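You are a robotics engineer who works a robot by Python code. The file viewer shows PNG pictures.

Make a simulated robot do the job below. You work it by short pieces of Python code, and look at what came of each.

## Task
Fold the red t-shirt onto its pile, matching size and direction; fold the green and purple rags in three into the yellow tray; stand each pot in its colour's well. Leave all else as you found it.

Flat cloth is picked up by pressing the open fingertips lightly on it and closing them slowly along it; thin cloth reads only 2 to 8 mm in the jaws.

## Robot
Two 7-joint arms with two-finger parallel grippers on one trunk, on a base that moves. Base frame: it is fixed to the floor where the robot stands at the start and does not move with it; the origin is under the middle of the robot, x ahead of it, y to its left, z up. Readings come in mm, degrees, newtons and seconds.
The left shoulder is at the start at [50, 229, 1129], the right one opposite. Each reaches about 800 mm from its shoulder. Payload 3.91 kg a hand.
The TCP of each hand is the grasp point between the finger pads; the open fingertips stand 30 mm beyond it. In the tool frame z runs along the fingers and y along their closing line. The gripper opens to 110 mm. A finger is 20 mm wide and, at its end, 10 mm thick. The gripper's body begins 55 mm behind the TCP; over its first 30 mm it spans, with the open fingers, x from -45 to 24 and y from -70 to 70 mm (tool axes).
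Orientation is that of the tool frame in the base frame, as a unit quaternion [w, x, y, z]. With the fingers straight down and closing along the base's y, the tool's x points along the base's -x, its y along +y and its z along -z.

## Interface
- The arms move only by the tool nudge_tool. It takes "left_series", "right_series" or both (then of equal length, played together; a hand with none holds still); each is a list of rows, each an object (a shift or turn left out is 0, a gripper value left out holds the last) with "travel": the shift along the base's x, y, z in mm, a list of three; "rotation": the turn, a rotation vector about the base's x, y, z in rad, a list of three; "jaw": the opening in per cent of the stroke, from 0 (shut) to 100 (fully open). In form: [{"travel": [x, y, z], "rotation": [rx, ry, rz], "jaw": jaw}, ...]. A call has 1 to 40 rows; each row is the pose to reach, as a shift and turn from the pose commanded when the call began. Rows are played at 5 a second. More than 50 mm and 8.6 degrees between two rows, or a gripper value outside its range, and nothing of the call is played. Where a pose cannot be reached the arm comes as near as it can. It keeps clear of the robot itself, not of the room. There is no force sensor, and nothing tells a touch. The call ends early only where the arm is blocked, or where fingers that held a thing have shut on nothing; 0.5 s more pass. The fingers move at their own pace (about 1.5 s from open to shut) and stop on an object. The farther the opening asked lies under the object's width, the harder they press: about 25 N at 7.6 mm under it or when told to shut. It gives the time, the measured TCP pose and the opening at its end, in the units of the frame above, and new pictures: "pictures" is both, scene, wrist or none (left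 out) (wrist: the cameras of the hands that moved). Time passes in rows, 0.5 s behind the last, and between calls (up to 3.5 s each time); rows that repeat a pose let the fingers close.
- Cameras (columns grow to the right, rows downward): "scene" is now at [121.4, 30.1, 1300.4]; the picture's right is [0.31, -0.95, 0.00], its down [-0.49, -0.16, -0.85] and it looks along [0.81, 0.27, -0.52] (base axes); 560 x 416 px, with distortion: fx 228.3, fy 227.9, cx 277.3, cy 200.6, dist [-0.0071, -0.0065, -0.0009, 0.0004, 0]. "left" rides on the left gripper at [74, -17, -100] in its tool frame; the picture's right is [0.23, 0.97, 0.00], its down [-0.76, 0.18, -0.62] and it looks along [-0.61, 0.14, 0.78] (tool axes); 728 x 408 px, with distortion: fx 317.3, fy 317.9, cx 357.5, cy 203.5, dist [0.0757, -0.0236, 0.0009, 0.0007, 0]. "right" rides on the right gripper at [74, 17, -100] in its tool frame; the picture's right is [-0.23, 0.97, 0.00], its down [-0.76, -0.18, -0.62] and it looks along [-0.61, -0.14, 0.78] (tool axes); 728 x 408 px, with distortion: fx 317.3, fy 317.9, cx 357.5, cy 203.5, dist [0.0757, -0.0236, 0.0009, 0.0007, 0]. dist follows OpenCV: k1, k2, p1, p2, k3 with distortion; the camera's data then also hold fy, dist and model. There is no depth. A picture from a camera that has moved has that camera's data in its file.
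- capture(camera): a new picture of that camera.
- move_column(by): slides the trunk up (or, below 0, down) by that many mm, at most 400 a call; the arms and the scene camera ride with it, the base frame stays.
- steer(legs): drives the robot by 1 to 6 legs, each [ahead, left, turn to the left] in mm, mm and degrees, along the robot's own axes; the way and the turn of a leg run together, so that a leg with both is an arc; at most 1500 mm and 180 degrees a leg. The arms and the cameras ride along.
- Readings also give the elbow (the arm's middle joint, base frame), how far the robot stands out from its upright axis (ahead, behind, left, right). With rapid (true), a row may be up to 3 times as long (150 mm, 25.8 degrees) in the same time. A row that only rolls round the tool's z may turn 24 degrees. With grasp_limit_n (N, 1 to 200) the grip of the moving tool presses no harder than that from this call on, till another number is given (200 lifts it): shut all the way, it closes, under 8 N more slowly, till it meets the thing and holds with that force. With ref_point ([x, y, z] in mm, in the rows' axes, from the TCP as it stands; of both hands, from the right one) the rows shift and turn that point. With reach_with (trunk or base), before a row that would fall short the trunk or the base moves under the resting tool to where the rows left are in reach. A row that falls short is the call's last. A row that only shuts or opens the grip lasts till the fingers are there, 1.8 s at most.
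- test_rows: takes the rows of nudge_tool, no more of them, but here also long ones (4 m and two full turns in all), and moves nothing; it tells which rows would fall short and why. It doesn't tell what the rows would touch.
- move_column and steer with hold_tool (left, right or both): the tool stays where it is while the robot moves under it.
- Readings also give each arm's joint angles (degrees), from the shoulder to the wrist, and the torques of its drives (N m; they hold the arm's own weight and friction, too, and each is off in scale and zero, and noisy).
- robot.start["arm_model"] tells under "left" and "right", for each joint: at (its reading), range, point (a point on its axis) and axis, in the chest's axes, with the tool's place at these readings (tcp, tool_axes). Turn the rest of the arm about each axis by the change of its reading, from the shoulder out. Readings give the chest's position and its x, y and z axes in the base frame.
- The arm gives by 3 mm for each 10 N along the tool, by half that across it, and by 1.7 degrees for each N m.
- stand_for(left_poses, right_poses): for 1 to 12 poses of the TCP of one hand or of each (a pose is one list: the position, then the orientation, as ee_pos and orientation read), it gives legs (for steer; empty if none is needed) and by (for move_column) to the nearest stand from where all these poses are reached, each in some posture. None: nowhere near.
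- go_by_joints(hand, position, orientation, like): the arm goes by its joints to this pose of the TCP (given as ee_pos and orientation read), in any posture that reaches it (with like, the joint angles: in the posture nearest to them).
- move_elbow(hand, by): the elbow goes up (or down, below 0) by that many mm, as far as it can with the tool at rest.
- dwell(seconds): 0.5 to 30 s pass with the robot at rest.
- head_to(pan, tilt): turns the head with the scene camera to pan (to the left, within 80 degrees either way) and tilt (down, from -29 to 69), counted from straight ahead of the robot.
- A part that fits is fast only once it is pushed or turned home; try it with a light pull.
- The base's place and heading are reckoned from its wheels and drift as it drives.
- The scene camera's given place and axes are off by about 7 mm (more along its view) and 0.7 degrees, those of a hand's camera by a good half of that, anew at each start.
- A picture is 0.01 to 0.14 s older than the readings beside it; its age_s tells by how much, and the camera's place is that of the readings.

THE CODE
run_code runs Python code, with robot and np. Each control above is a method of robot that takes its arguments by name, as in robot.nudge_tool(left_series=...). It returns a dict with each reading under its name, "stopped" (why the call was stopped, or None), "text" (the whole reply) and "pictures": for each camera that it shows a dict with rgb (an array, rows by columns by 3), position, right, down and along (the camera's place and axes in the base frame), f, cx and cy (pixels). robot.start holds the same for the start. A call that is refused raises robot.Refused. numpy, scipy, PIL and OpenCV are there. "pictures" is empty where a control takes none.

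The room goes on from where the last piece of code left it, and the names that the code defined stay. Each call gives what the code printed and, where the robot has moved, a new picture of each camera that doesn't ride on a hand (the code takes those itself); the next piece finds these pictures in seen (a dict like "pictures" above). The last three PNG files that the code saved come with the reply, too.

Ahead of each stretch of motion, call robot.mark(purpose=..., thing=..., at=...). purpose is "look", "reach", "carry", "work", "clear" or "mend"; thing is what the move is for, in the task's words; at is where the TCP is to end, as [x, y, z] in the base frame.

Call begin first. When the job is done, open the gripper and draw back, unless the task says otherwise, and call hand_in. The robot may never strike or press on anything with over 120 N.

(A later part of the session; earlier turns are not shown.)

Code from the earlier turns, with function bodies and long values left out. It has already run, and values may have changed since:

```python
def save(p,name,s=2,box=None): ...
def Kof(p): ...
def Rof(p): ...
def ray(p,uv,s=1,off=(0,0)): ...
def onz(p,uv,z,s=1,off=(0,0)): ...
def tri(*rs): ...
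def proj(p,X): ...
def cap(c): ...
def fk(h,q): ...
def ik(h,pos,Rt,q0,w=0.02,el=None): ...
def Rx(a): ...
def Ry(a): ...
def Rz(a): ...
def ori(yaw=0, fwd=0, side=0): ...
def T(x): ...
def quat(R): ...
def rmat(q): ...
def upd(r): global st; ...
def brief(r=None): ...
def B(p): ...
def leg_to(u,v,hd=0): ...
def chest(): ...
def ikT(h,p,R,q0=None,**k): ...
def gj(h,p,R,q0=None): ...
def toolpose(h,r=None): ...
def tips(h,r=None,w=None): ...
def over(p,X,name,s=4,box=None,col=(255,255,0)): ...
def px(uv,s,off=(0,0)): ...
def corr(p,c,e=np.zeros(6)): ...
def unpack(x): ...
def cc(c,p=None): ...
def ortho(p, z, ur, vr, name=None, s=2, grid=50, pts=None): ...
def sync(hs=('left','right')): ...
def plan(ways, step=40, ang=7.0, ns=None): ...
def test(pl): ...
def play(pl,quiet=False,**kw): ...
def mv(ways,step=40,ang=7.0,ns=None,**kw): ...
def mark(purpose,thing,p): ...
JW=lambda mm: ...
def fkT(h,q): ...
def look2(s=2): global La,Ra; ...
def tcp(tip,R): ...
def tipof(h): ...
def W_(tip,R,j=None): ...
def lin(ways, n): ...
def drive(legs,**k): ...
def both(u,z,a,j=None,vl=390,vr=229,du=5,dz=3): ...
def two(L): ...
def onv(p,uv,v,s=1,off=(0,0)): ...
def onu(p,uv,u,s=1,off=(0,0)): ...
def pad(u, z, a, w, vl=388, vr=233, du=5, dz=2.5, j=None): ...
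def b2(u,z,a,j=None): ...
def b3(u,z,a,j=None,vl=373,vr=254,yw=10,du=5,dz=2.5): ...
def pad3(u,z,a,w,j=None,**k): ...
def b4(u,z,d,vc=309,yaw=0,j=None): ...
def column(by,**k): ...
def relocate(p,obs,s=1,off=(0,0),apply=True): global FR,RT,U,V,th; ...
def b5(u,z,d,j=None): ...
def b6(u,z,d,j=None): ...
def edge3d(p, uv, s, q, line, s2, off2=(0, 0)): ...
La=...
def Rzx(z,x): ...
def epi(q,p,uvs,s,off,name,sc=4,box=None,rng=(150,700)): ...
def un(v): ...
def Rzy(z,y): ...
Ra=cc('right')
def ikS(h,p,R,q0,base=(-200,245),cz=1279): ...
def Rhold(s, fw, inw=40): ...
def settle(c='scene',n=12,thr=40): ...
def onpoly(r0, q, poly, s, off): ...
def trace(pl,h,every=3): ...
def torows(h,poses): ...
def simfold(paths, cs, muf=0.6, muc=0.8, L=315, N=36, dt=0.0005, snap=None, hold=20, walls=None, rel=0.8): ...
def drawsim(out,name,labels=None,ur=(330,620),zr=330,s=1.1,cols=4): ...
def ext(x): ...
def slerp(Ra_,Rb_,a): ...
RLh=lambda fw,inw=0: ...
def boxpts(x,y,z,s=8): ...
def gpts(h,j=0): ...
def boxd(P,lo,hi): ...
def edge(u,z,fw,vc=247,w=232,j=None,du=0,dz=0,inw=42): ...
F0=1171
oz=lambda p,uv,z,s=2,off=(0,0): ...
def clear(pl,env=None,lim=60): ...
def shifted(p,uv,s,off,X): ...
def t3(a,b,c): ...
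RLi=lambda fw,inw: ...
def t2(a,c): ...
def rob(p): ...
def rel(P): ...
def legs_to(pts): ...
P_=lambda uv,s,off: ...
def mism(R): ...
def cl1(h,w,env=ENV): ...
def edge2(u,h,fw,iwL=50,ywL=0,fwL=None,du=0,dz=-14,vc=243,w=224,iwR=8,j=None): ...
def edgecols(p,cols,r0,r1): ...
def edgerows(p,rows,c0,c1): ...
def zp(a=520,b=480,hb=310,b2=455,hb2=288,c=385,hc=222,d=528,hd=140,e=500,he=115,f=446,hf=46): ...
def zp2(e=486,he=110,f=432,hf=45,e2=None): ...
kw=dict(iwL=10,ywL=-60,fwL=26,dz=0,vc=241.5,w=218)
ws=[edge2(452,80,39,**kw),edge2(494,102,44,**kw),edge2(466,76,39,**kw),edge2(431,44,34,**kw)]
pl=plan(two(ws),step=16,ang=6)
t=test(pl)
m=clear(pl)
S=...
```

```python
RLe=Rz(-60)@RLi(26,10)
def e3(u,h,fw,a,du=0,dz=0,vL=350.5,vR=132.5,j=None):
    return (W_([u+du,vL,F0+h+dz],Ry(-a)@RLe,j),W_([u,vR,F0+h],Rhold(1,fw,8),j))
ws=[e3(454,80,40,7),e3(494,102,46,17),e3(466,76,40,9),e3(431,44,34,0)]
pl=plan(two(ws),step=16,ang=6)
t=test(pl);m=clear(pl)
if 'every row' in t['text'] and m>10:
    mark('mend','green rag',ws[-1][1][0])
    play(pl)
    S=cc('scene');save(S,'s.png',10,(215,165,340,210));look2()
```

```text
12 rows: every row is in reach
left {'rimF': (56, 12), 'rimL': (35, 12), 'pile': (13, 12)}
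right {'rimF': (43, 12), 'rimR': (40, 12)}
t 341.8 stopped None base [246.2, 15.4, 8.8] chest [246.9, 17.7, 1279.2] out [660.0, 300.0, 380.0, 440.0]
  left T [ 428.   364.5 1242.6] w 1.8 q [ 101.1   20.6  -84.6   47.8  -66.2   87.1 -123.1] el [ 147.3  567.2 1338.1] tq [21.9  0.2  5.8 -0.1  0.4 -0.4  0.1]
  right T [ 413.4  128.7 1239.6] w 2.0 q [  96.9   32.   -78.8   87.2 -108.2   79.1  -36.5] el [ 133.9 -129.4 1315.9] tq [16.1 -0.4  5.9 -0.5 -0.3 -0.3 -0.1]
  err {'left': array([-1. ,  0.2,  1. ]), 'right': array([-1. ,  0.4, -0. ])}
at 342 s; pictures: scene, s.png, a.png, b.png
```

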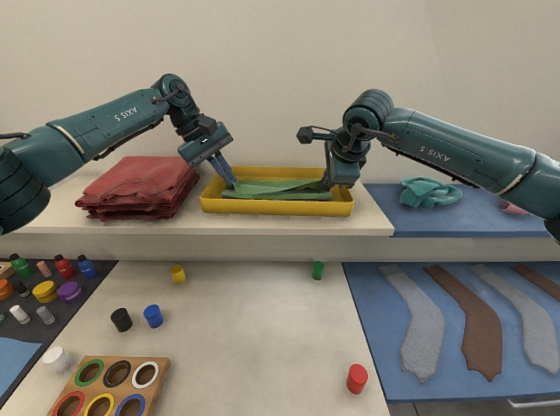

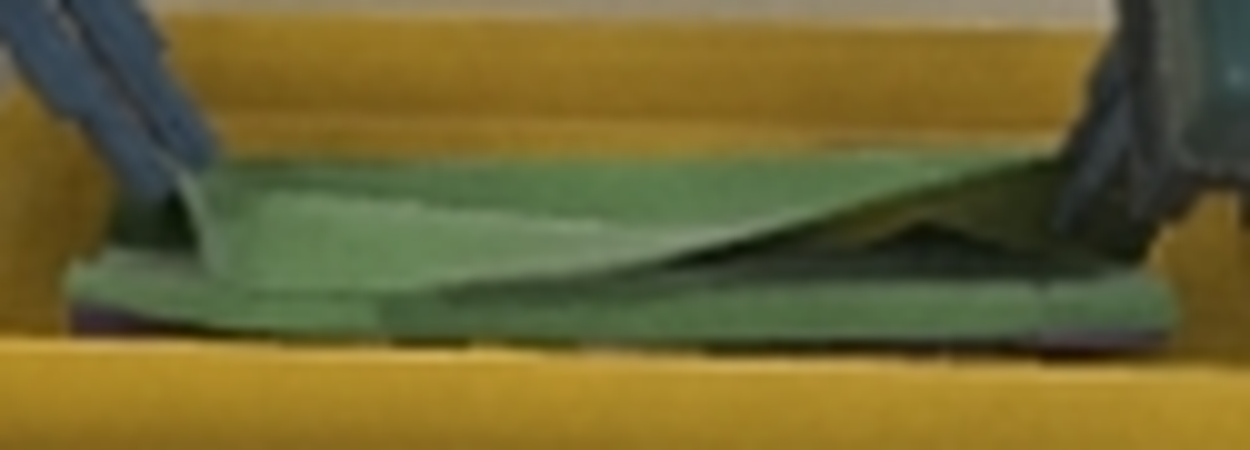

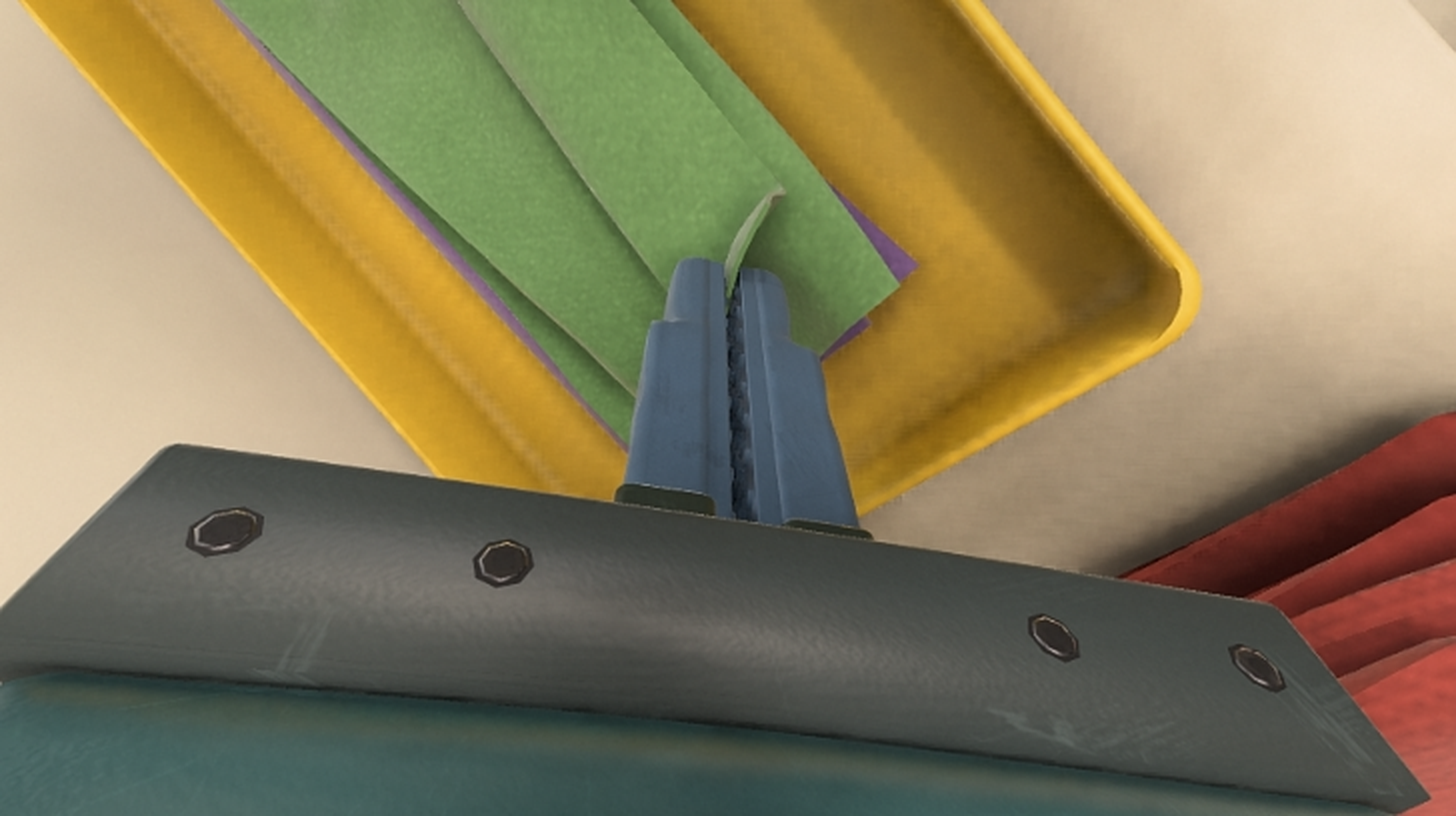

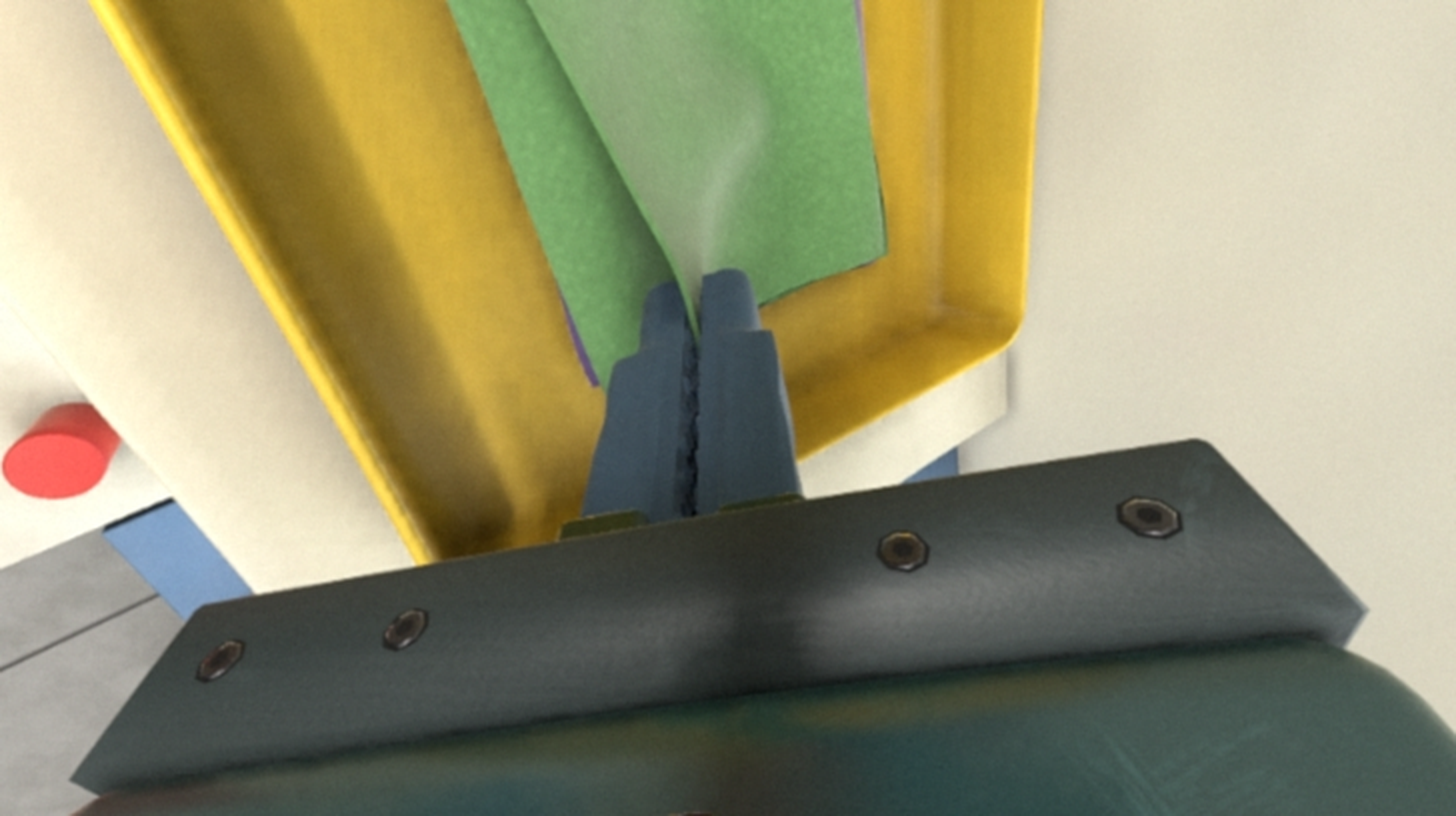

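```python
off=(215,165)
# top edge of the dog-ear: scene rays against the left camera's edge
for uv in [(178,170),(195,195),(208,225),(214,255),(214,282)]:
    best=None
    for a in np.linspace(0,1,41):
        pts=np.array([(733,295),(738,262),(755,225),(783,190)],float);s=a*3;i=min(int(s),2);q=pts[i]+(pts[i+1]-pts[i])*(s-i)
        o1,d1=ray(S,uv,10,off);o2,d2=ray(La,q,2)
        n=np.cross(d1,d2);dist=abs((o2-o1)@n)/np.linalg.norm(n)
        t1=np.cross(o2-o1,d2)@n/(n@n)
        if best is None or dist<best[0]: best=(dist,T(o1+t1*d1),q)
    print(uv,round(best[0],1),(best[1]-[0,0,F0]).round(),best[2].round())
for uv in [(270,195),(400,205),(550,222),(650,235)]:
    best=None
    for a in np.linspace(-0.6,1,81):
        q=np.array([462,0])+a*np.array([668-462,285.])
        o1,d1=ray(S,uv,10,off);o2,d2=ray(La,q,2)
        n=np.cross(d1,d2);dist=abs((o2-o1)@n)/np.linalg.norm(n)
        t1=np.cross(o2-o1,d2)@n/(n@n)
        if best is None or dist<best[0]: best=(dist,T(o1+t1*d1),q)
    print('ridge',uv,round(best[0],1),(best[1]-[0,0,F0]).round(),best[2].round())
print(RLe.round(2))
for a in (20,30,40,50):
  for yw in (0,20,40):
    R=Ry(-a)@Rz(yw)@RLe
    print(a,yw,R[:,2].round(2),R[:,1].round(2),end=' ');clear({'left':[W_([433,350,F0+48],R,0)]},lim=40)
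```

```text
(178, 170) 1.8 [399. 349.  62.] [783. 190.]
(195, 195) 0.4 [401. 346.  54.] [783. 190.]
(208, 225) 0.2 [404. 344.  45.] [783. 190.]
(214, 255) 1.5 [406. 344.  37.] [783. 190.]
(214, 282) 3.8 [407. 345.  29.] [783. 190.]
ridge (270, 195) 0.2 [444. 337.  34.] [668. 285.]
ridge (400, 205) 0.5 [441. 304.  33.] [590. 177.]
ridge (550, 222) 0.5 [437. 266.  30.] [495.  46.]
ridge (650, 235) 0.1 [436. 242.  27.] [437. -34.]
[[-0.9 -0.5  0.1]
 [-0.4  0.8 -0.5]
 [ 0.2 -0.4 -0.9]]
20 0 [ 0.4 -0.5 -0.8] [-0.3  0.8 -0.6] left {'rimL': (37, 1), 'pile': (11, 1)}
20 20 [ 0.5 -0.4 -0.8] [-0.5  0.6 -0.7] left {'rimF': (29, 1), 'rimL': (29, 1), 'pile': (16, 1)}
20 40 [ 0.6 -0.3 -0.7] [-0.6  0.3 -0.7] left {'rimF': (24, 1), 'rimL': (24, 1), 'pile': (34, 1)}
30 0 [ 0.5 -0.5 -0.7] [-0.2  0.8 -0.6] left {'rimF': (30, 1), 'rimL': (28, 1), 'pile': (9, 1)}
30 20 [ 0.6 -0.4 -0.7] [-0.4  0.6 -0.7] left {'rimF': (17, 1), 'rimL': (16, 1), 'pile': (9, 1)}
30 40 [ 0.7 -0.3 -0.6] [-0.5  0.3 -0.8] left {'rimF': (14, 1), 'rimL': (13, 1), 'pile': (31, 1)}
40 0 [ 0.6 -0.5 -0.6] [-0.1  0.8 -0.6] left {'rimF': (19, 1), 'rimL': (17, 1), 'pile': (5, 1)}
40 20 [ 0.7 -0.4 -0.5] [-0.2  0.6 -0.8] left {'shelf': (33, 1), 'rimF': (7, 1), 'rimL': (7, 1), 'pile': (1, 1)}
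40 40 [ 0.8 -0.3 -0.5] [-0.4  0.3 -0.9] left {'shelf': (23, 1), 'rimF': (5, 1), 'rimL': (5, 1), 'pile': (25, 1)}
50 0 [ 0.7 -0.5 -0.5] [ 0.1  0.8 -0.6] left {'shelf': (35, 1), 'rimF': (9, 1), 'rimL': (7, 1), 'pile': (-2, 1)}
50 20 [ 0.8 -0.4 -0.4] [-0.1  0.6 -0.8] left {'shelf': (16, 1), 'rimF': (2, 1), 'rimL': (0, 1), 'pile': (-2, 1)}
50 40 [ 0.9 -0.3 -0.3] [-0.2  0.3 -0.9] left {'shelf': (5, 1), 'rimF': (-1, 1), 'rimL': (-1, 1), 'pile': (24, 1)}
at 342 s; pictures: none, as the robot has not moved
```

```python
for a,yw,tip in [(6,-8,[446,348,38]),(10,-14,[446,347,39]),(4,0,[446,348,37])]:
    R=Ry(-a)@Rz(yw)@RLe
    pl=plan({'left':[W_([tip[0],tip[1],F0+tip[2]],R)]},step=5,ang=4)
    print(R[:,2].round(2),R[:,0].round(2));t=test(pl);m=clear(pl,lim=40)
R=Ry(-10)@Rz(-14)@RLe
pl=plan({'left':[W_([446,347,F0+39],R)]},step=5,ang=4)
t=test(pl);m=clear(pl,lim=40)
if 'every row' in t['text'] and m>=7:
    mark('work','green rag',pl['left'][-1][0])
    play(pl)
    S=cc('scene');save(S,'s.png',10,(215,165,340,210));look2()
```

```text
[ 0.1 -0.5 -0.9] [-0.9 -0.3  0.1]
4 rows: every row is in reach
left {'rimL': (33, 4), 'pile': (11, 4)}
[ 0.1 -0.5 -0.9] [-1.  -0.2 -0. ]
5 rows: every row is in reach
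left {'rimL': (35, 4), 'pile': (12, 1)}
[ 0.1 -0.5 -0.9] [-0.9 -0.4  0.1]
4 rows: every row is in reach
left {'rimL': (32, 4), 'pile': (11, 2)}
5 rows: every row is in reach
left {'rimL': (35, 4), 'pile': (12, 1)}
t 343.3 stopped None base [246.2, 15.4, 8.8] chest [247.0, 17.7, 1279.2] out [680.0, 300.0, 380.0, 440.0]
  left T [ 442.6  361.3 1237.2] w 1.8 q [ 100.    19.   -83.3   45.1  -68.6   85.1 -141.2] el [ 151.3  559.3 1333. ] tq [23.3 -0.7  5.3 -0.4  0.4 -0.2  0. ]
  right T [ 413.7  128.9 1239.9] w 2.0 q [  96.9   32.   -78.8   87.1 -108.2   79.1  -36.6] el [ 134.  -128.5 1316.2] tq [16.   0.1  5.8 -0.2 -0.4 -0.4 -0.1]
  err {'left': array([-0.2,  0.4,  0.8])}
at 343 s; pictures: scene, s.png, a.png, b.png
```

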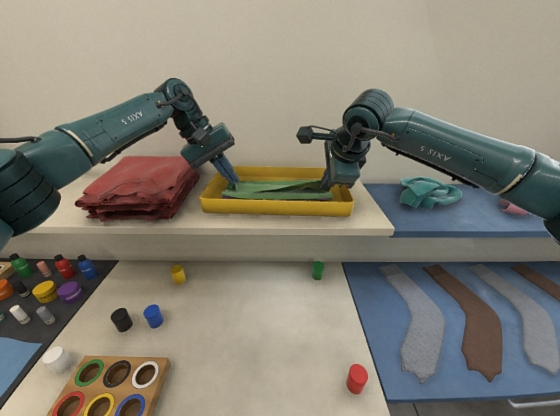

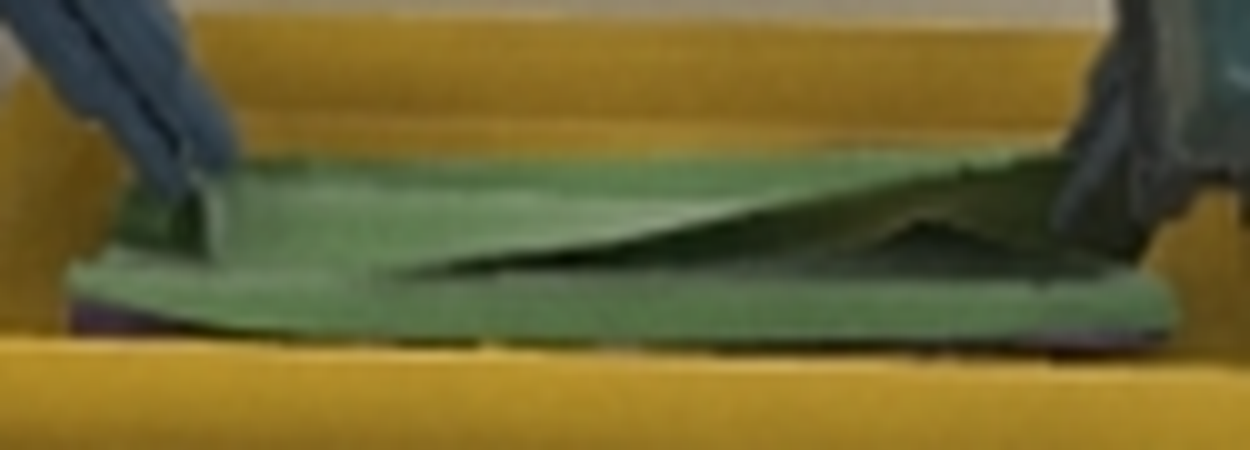

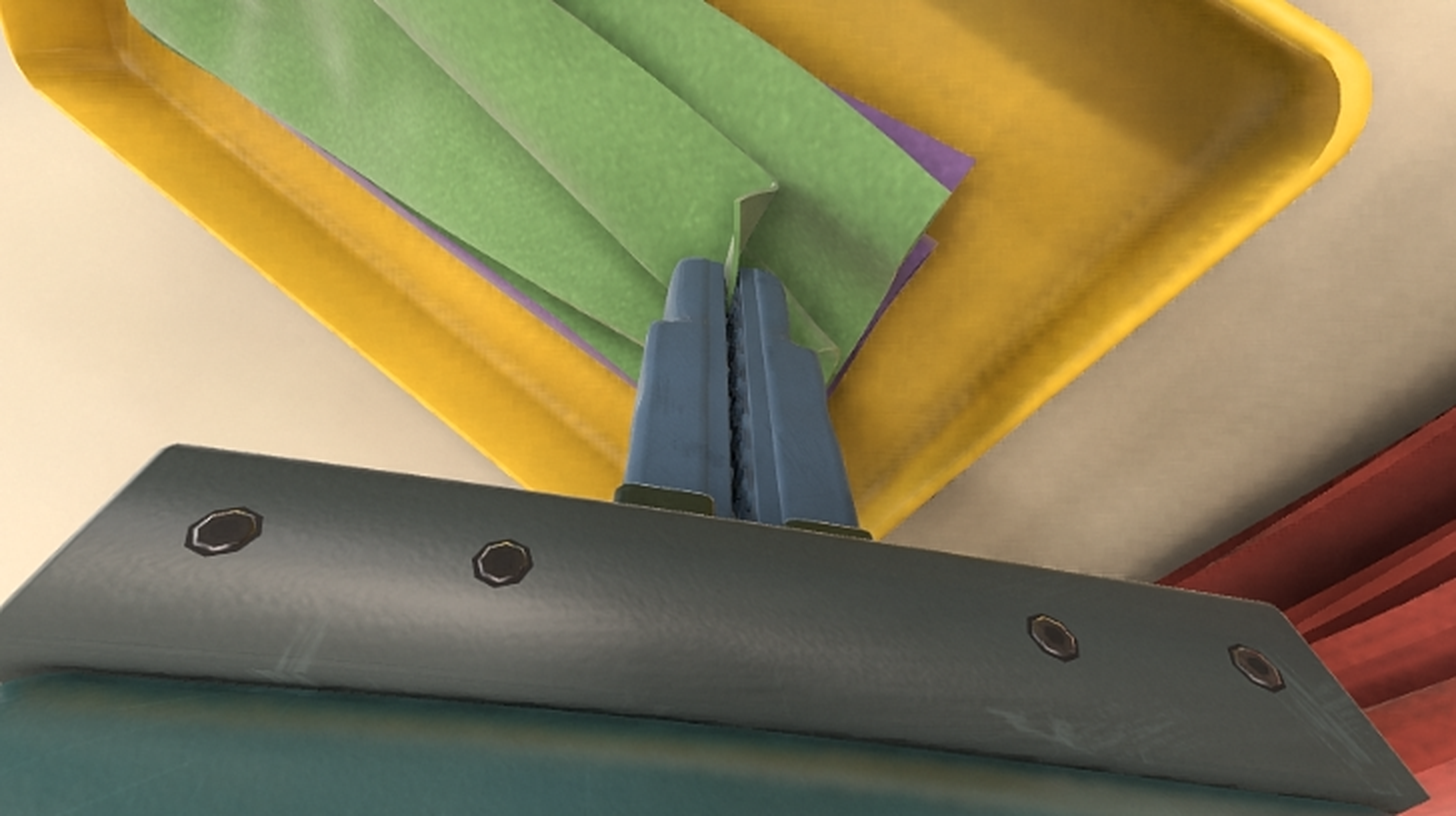

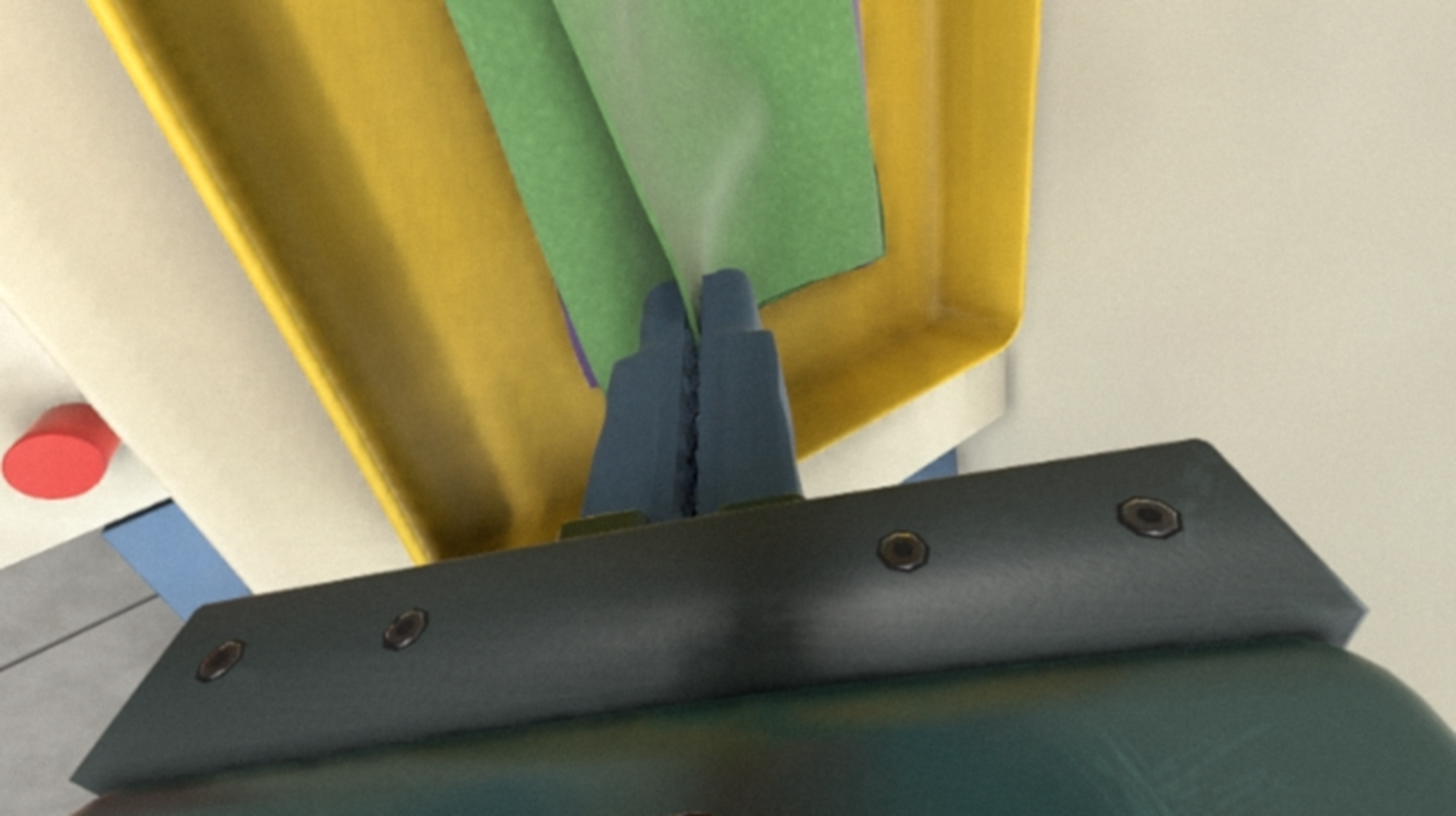

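```python
save(La,'a.png',8,(310,70,490,215))
for n,pts,hs in [('ridge',[(378,0),(520,150),(668,290)],(30,)),('fold2',[(130,20),(300,132),(480,255),(640,345)],(20,)),('bottom',[(500,282),(636,378)],(14,)),('top edge',[(555,0),(660,85),(775,185)],(28,)),('fold1',[(710,0),(835,90),(950,192)],(16,)),('side',[(838,350),(790,290),(825,390)],(20,30))]:
    for h in hs: print(n,h,[oz(La,p,F0+h)[:2].round().tolist() for p in pts])
```

```text
ridge 30 [[440.0, 234.0], [451.0, 281.0], [459.0, 331.0]]
fold2 20 [[506.0, 114.0], [501.0, 191.0], [498.0, 266.0], [489.0, 326.0]]
bottom 14 [[508.0, 270.0], [506.0, 327.0]]
top edge 28 [[417.0, 281.0], [419.0, 311.0], [422.0, 343.0]]
fold1 16 [[403.0, 310.0], [404.0, 343.0], [408.0, 374.0]]
side 20 [[451.0, 374.0], [445.0, 356.0], [463.0, 378.0]]
side 30 [[445.0, 375.0], [440.0, 358.0], [457.0, 378.0]]
at 343 s; pictures: a.png
```

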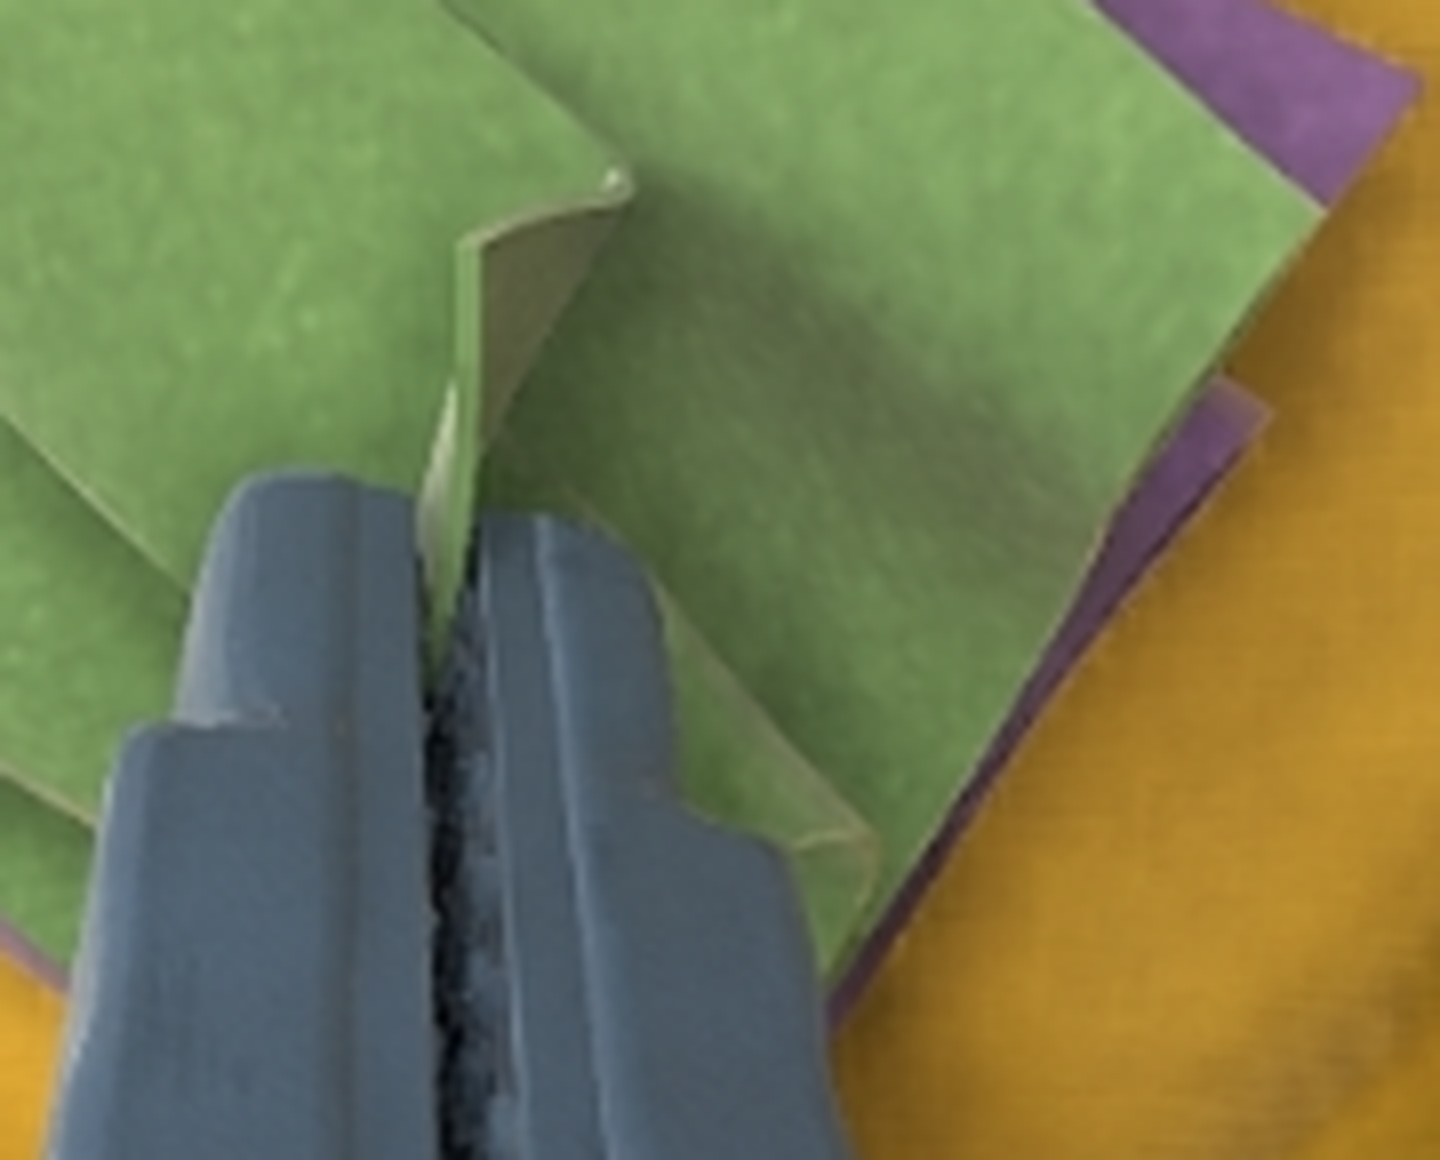

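```python
RLf=Rz(-14)@RLe
def e4(L,a,Rr,fw,j=None):
    return (W_([L[0],L[1],F0+L[2]],Ry(-a)@RLf,j),W_([Rr[0],132.5,F0+Rr[1]],Rhold(1,fw,8),j))
ws=[e4((462,349,78),20,(446,68),38),e4((500,349,94),32,(474,88),43),e4((492,348,64),32,(458,64),39),e4((474,346,43),26,(438,46),34)]
pl=plan(two(ws),step=15,ang=6)
t=test(pl);m=clear(pl)
if 'every row' in t['text'] and m>=7:
    mark('mend','green rag',ws[-1][0][0])
    play(pl)
    S=cc('scene');save(S,'s.png',10,(215,165,340,210));look2()
```

```text
11 rows: every row is in reach
left {'rimL': (39, 11), 'pile': (16, 11)}
right {'rimF': (42, 11), 'rimR': (41, 11)}
t 346.0 stopped None base [246.2, 15.4, 8.8] chest [247.1, 17.6, 1279.7] out [680.0, 300.0, 410.0, 440.0]
  left T [ 462.8  360.1 1238.5] w 1.8 q [  99.9   25.3  -85.8   58.1  -74.4   68.9 -140.7] el [ 140.6  591.6 1331. ] tq [22.7 -0.8  6.6 -0.6  0.2 -0.5  0. ]
  right T [ 421.2  128.8 1242.2] w 2.0 q [  97.6   31.1  -79.6   84.8 -107.4   78.3  -37.7] el [ 135.7 -124.6 1320.1] tq [16.4  0.   5.9 -0.  -0.4 -0.4 -0. ]
  err {'left': array([-0.8,  0.2,  0. ]), 'right': array([-0.2,  0.5,  0.6])}
at 346 s; pictures: scene, s.png, a.png, b.png
```

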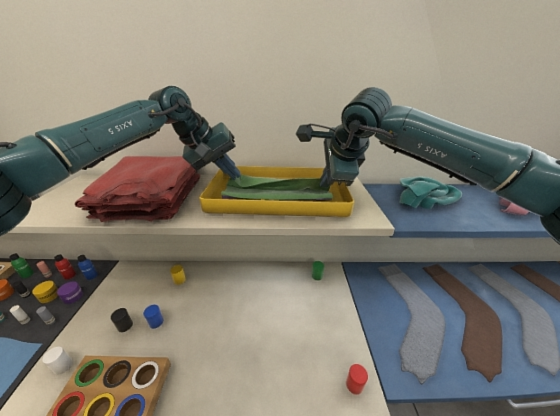

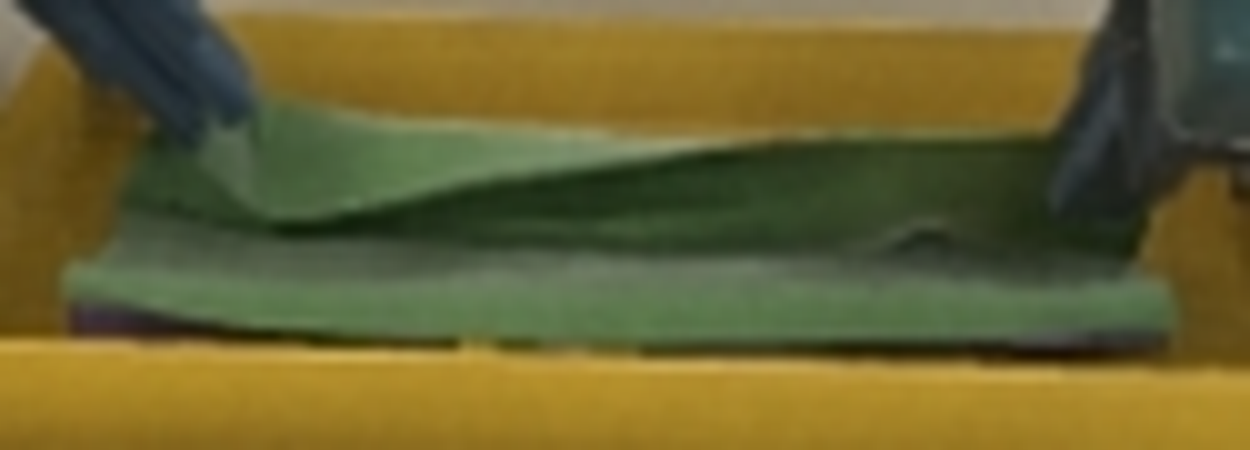

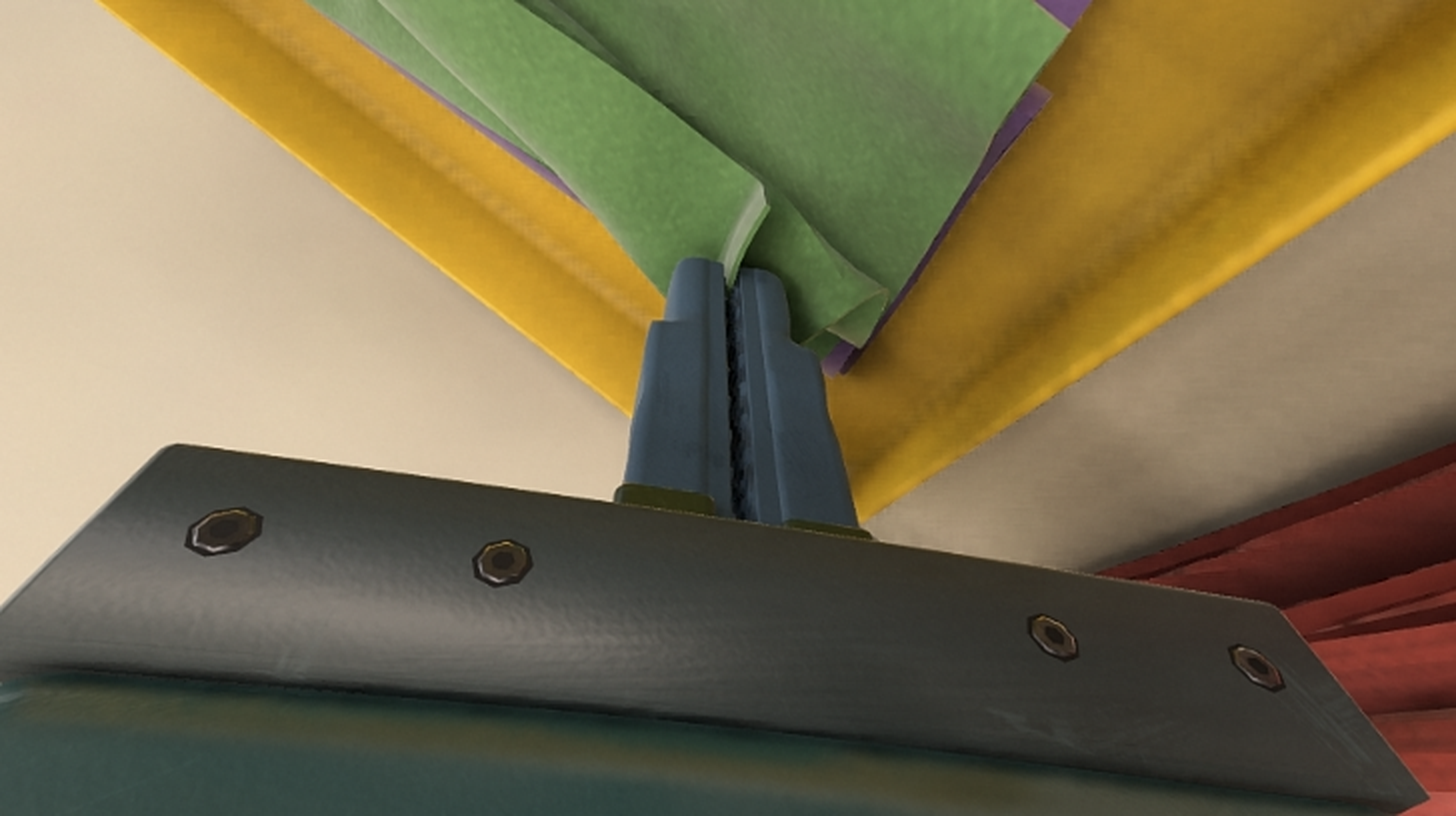

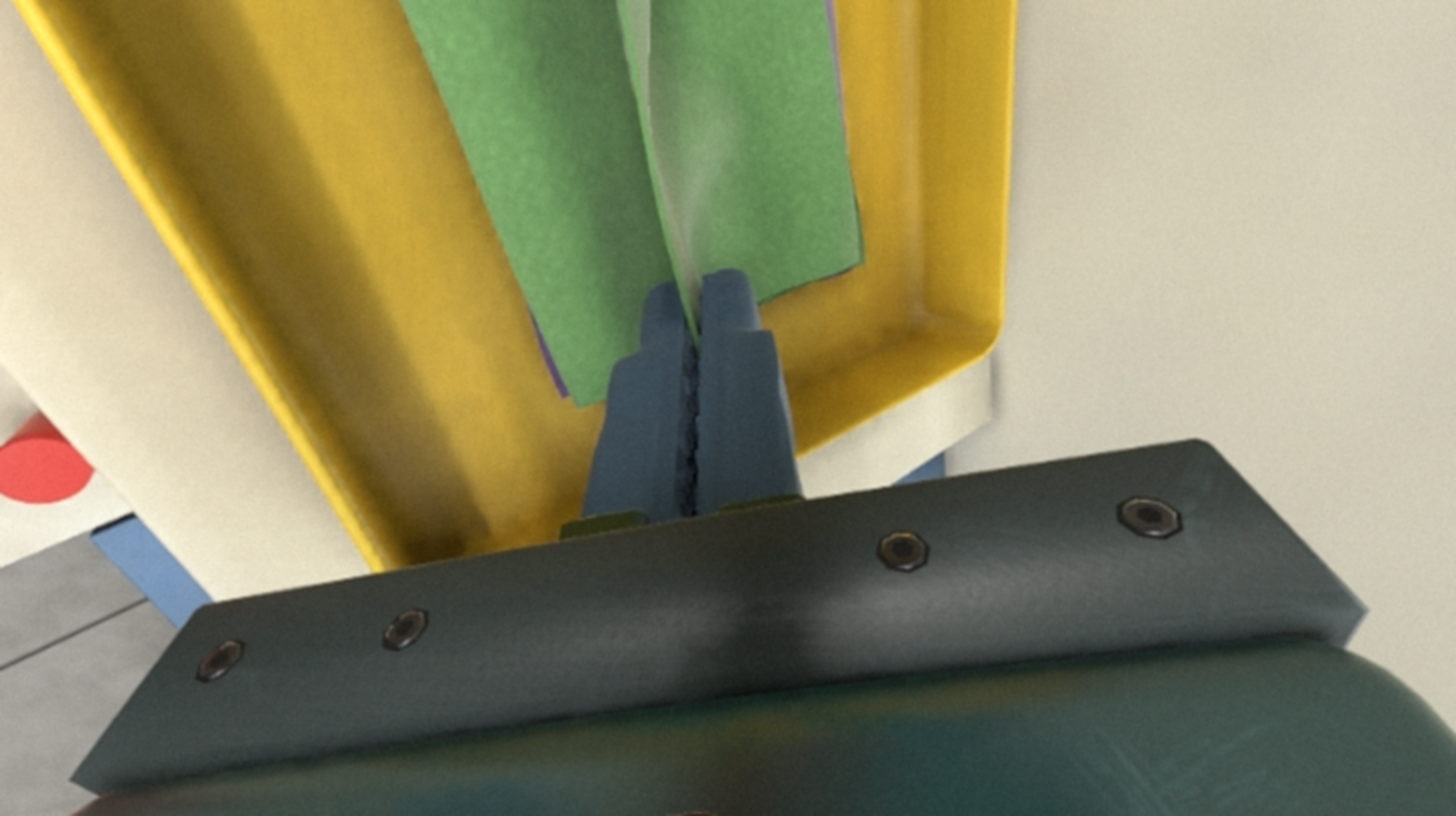

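```python
print('fold2 L',oz(La,(860,347),F0+16).round(),'pleat',oz(La,(886,293),F0+24).round())
ws=[e4((450,346,40),14,(434,45),34),e4((426,347,39),3,(430,44),34)]
pl=plan(two(ws),step=9,ang=5)
t=test(pl);m=clear(pl)
if 'every row' in t['text'] and m>=6:
    mark('work','green rag',ws[-1][0][0])
    play(pl)
    S=cc('scene');save(S,'s.png',10,(215,165,340,210));look2()
```

```text
fold2 L [ 489.  377. 1187.] pleat [ 463.  375. 1195.]
6 rows: every row is in reach
left {'rimF': (54, 6), 'rimL': (35, 6), 'pile': (13, 6)}
right {'rimF': (42, 1), 'rimR': (40, 6)}
t 347.8 stopped None base [246.2, 15.4, 8.8] chest [246.9, 17.7, 1279.7] out [670.0, 300.0, 370.0, 440.0]
  left T [ 425.8  361.7 1237. ] w 1.8 q [ 100.5   17.9  -84.6   42.4  -64.4   90.9 -139.3] el [ 152.2  553.3 1335.9] tq [22.4 -0.2  5.2  0.1  0.4 -0.3  0.1]
  right T [ 413.   128.7 1240.2] w 2.0 q [  97.4   32.2  -79.6   87.4 -107.7   78.6  -36.3] el [ 133.1 -129.2 1318. ] tq [15.7  0.5  5.6  0.1 -0.5 -0.3 -0. ]
  err {'left': array([-0.3,  0.8,  0.4]), 'right': array([-0.4,  0.4,  0.6])}
at 348 s; pictures: scene, s.png, a.png, b.png
```

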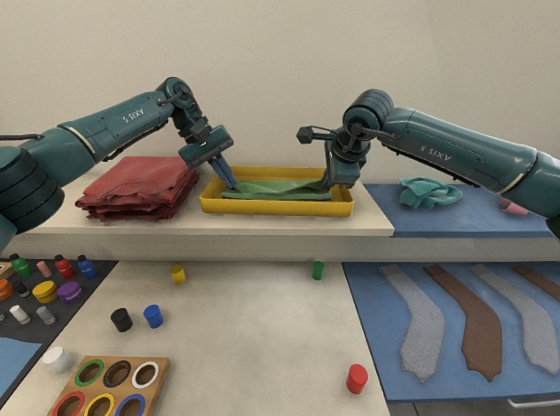

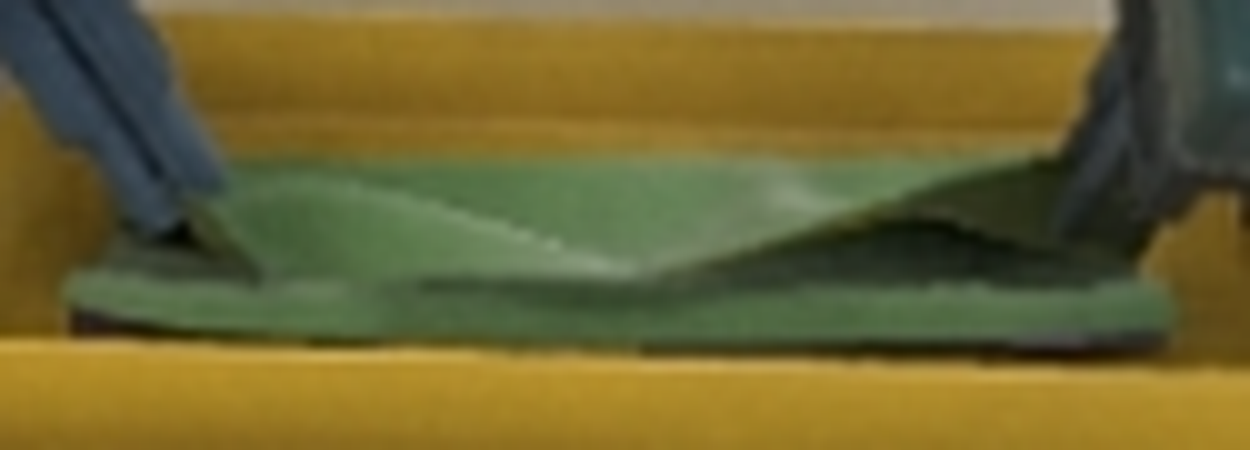

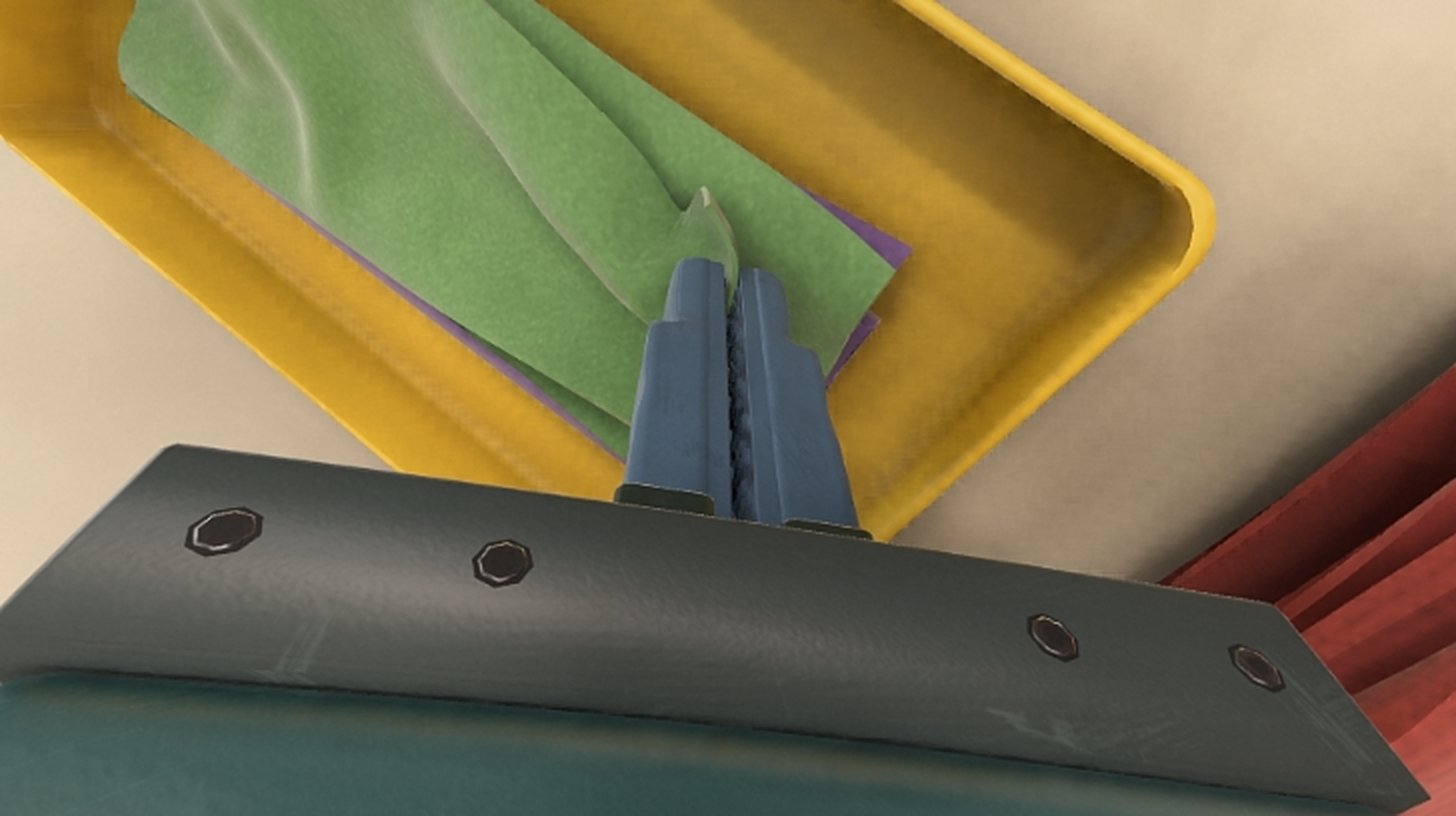

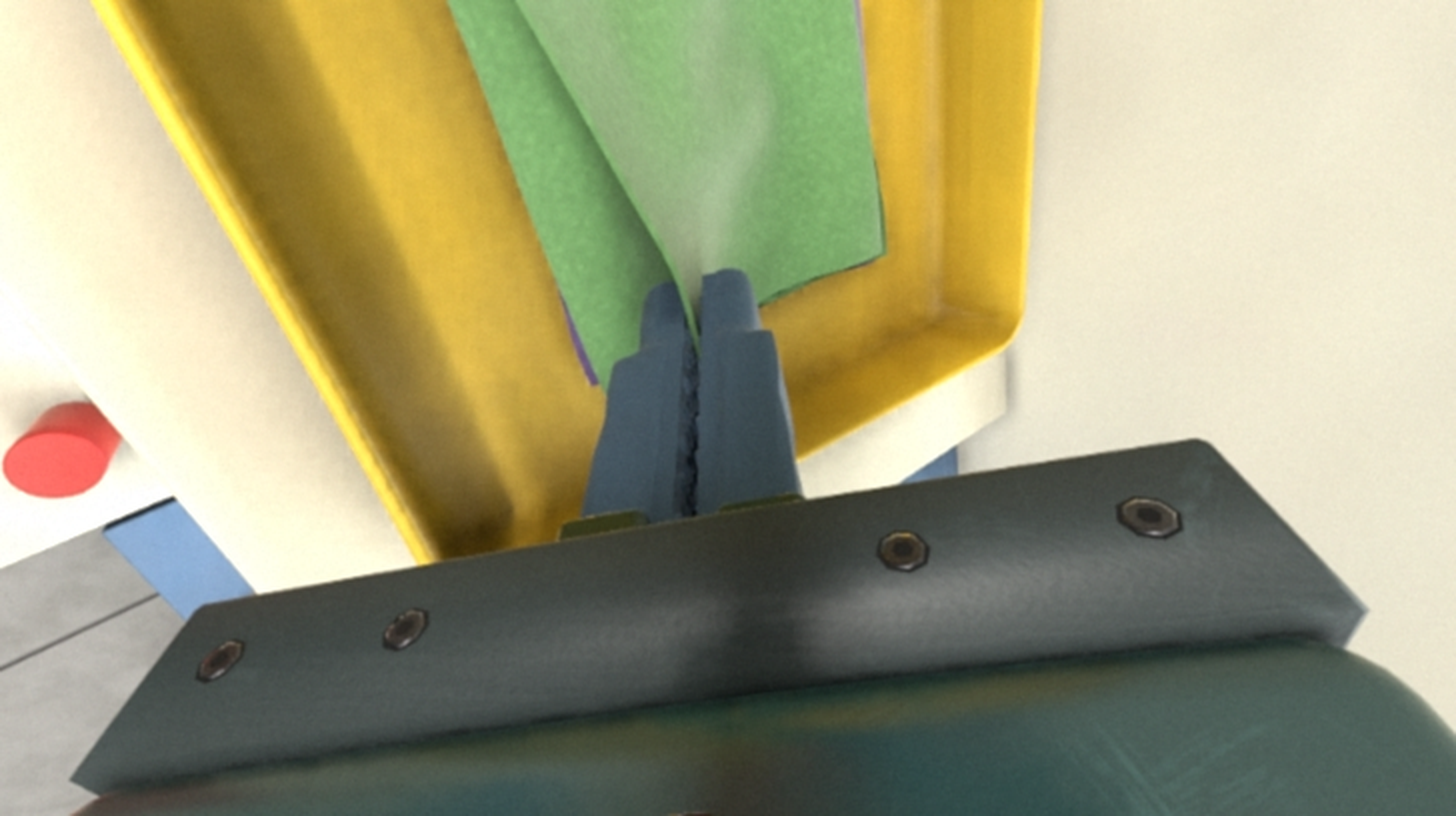

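```python
for n,pts,hs in [('ridge',[(430,60),(520,190),(645,325)],(32,)),('fold2',[(125,85),(300,207),(480,338),(628,420)],(20,)),('top edge',[(490,0),(600,110),(684,212)],(28,)),('fold1',[(540,0),(800,185),(895,268)],(16,))]:
    for h in hs: print(n,h,[oz(La,p,F0+h)[:2].round().tolist() for p in pts])
pl=plan({'left':[W_([424,354,F0+54],Ry(-3)@RLf)]},step=6,ang=5)
t=test(pl);m=clear(pl)
if 'every row' in t['text'] and m>=6:
    mark('work','green rag',pl['left'][-1][0])
    play(pl)
    S=cc('scene');save(S,'s.png',10,(215,165,340,210));look2()
```

```text
ridge 32 [[423.0, 252.0], [438.0, 285.0], [448.0, 331.0]]
fold2 20 [[503.0, 121.0], [499.0, 201.0], [497.0, 278.0], [487.0, 335.0]]
top edge 28 [[404.0, 262.0], [411.0, 297.0], [419.0, 326.0]]
fold1 16 [[401.0, 266.0], [402.0, 345.0], [406.0, 374.0]]
3 rows: every row is in reach
left {'rimF': (55, 1), 'rimL': (36, 1), 'pile': (14, 1)}
t 348.9 stopped None base [246.2, 15.4, 8.8] chest [247.0, 17.6, 1279.7] out [660.0, 300.0, 370.0, 440.0]
  left T [ 423.2  368.2 1251.8] w 1.8 q [ 101.9   18.4  -84.2   42.2  -64.2   92.5 -139.3] el [ 149.7  555.7 1343. ] tq [23.3  0.1  5.2 -0.3  0.4 -0.2  0. ]
  right T [ 413.   128.5 1239.9] w 2.0 q [  97.4   32.2  -79.6   87.4 -107.7   78.6  -36.3] el [ 133.1 -129.2 1318. ] tq [16.  -0.2  5.8 -0.1 -0.4 -0.4 -0.1]
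  err {'left': array([-0.8,  0.3,  0.2])}
at 349 s; pictures: scene, s.png, a.png, b.png
```

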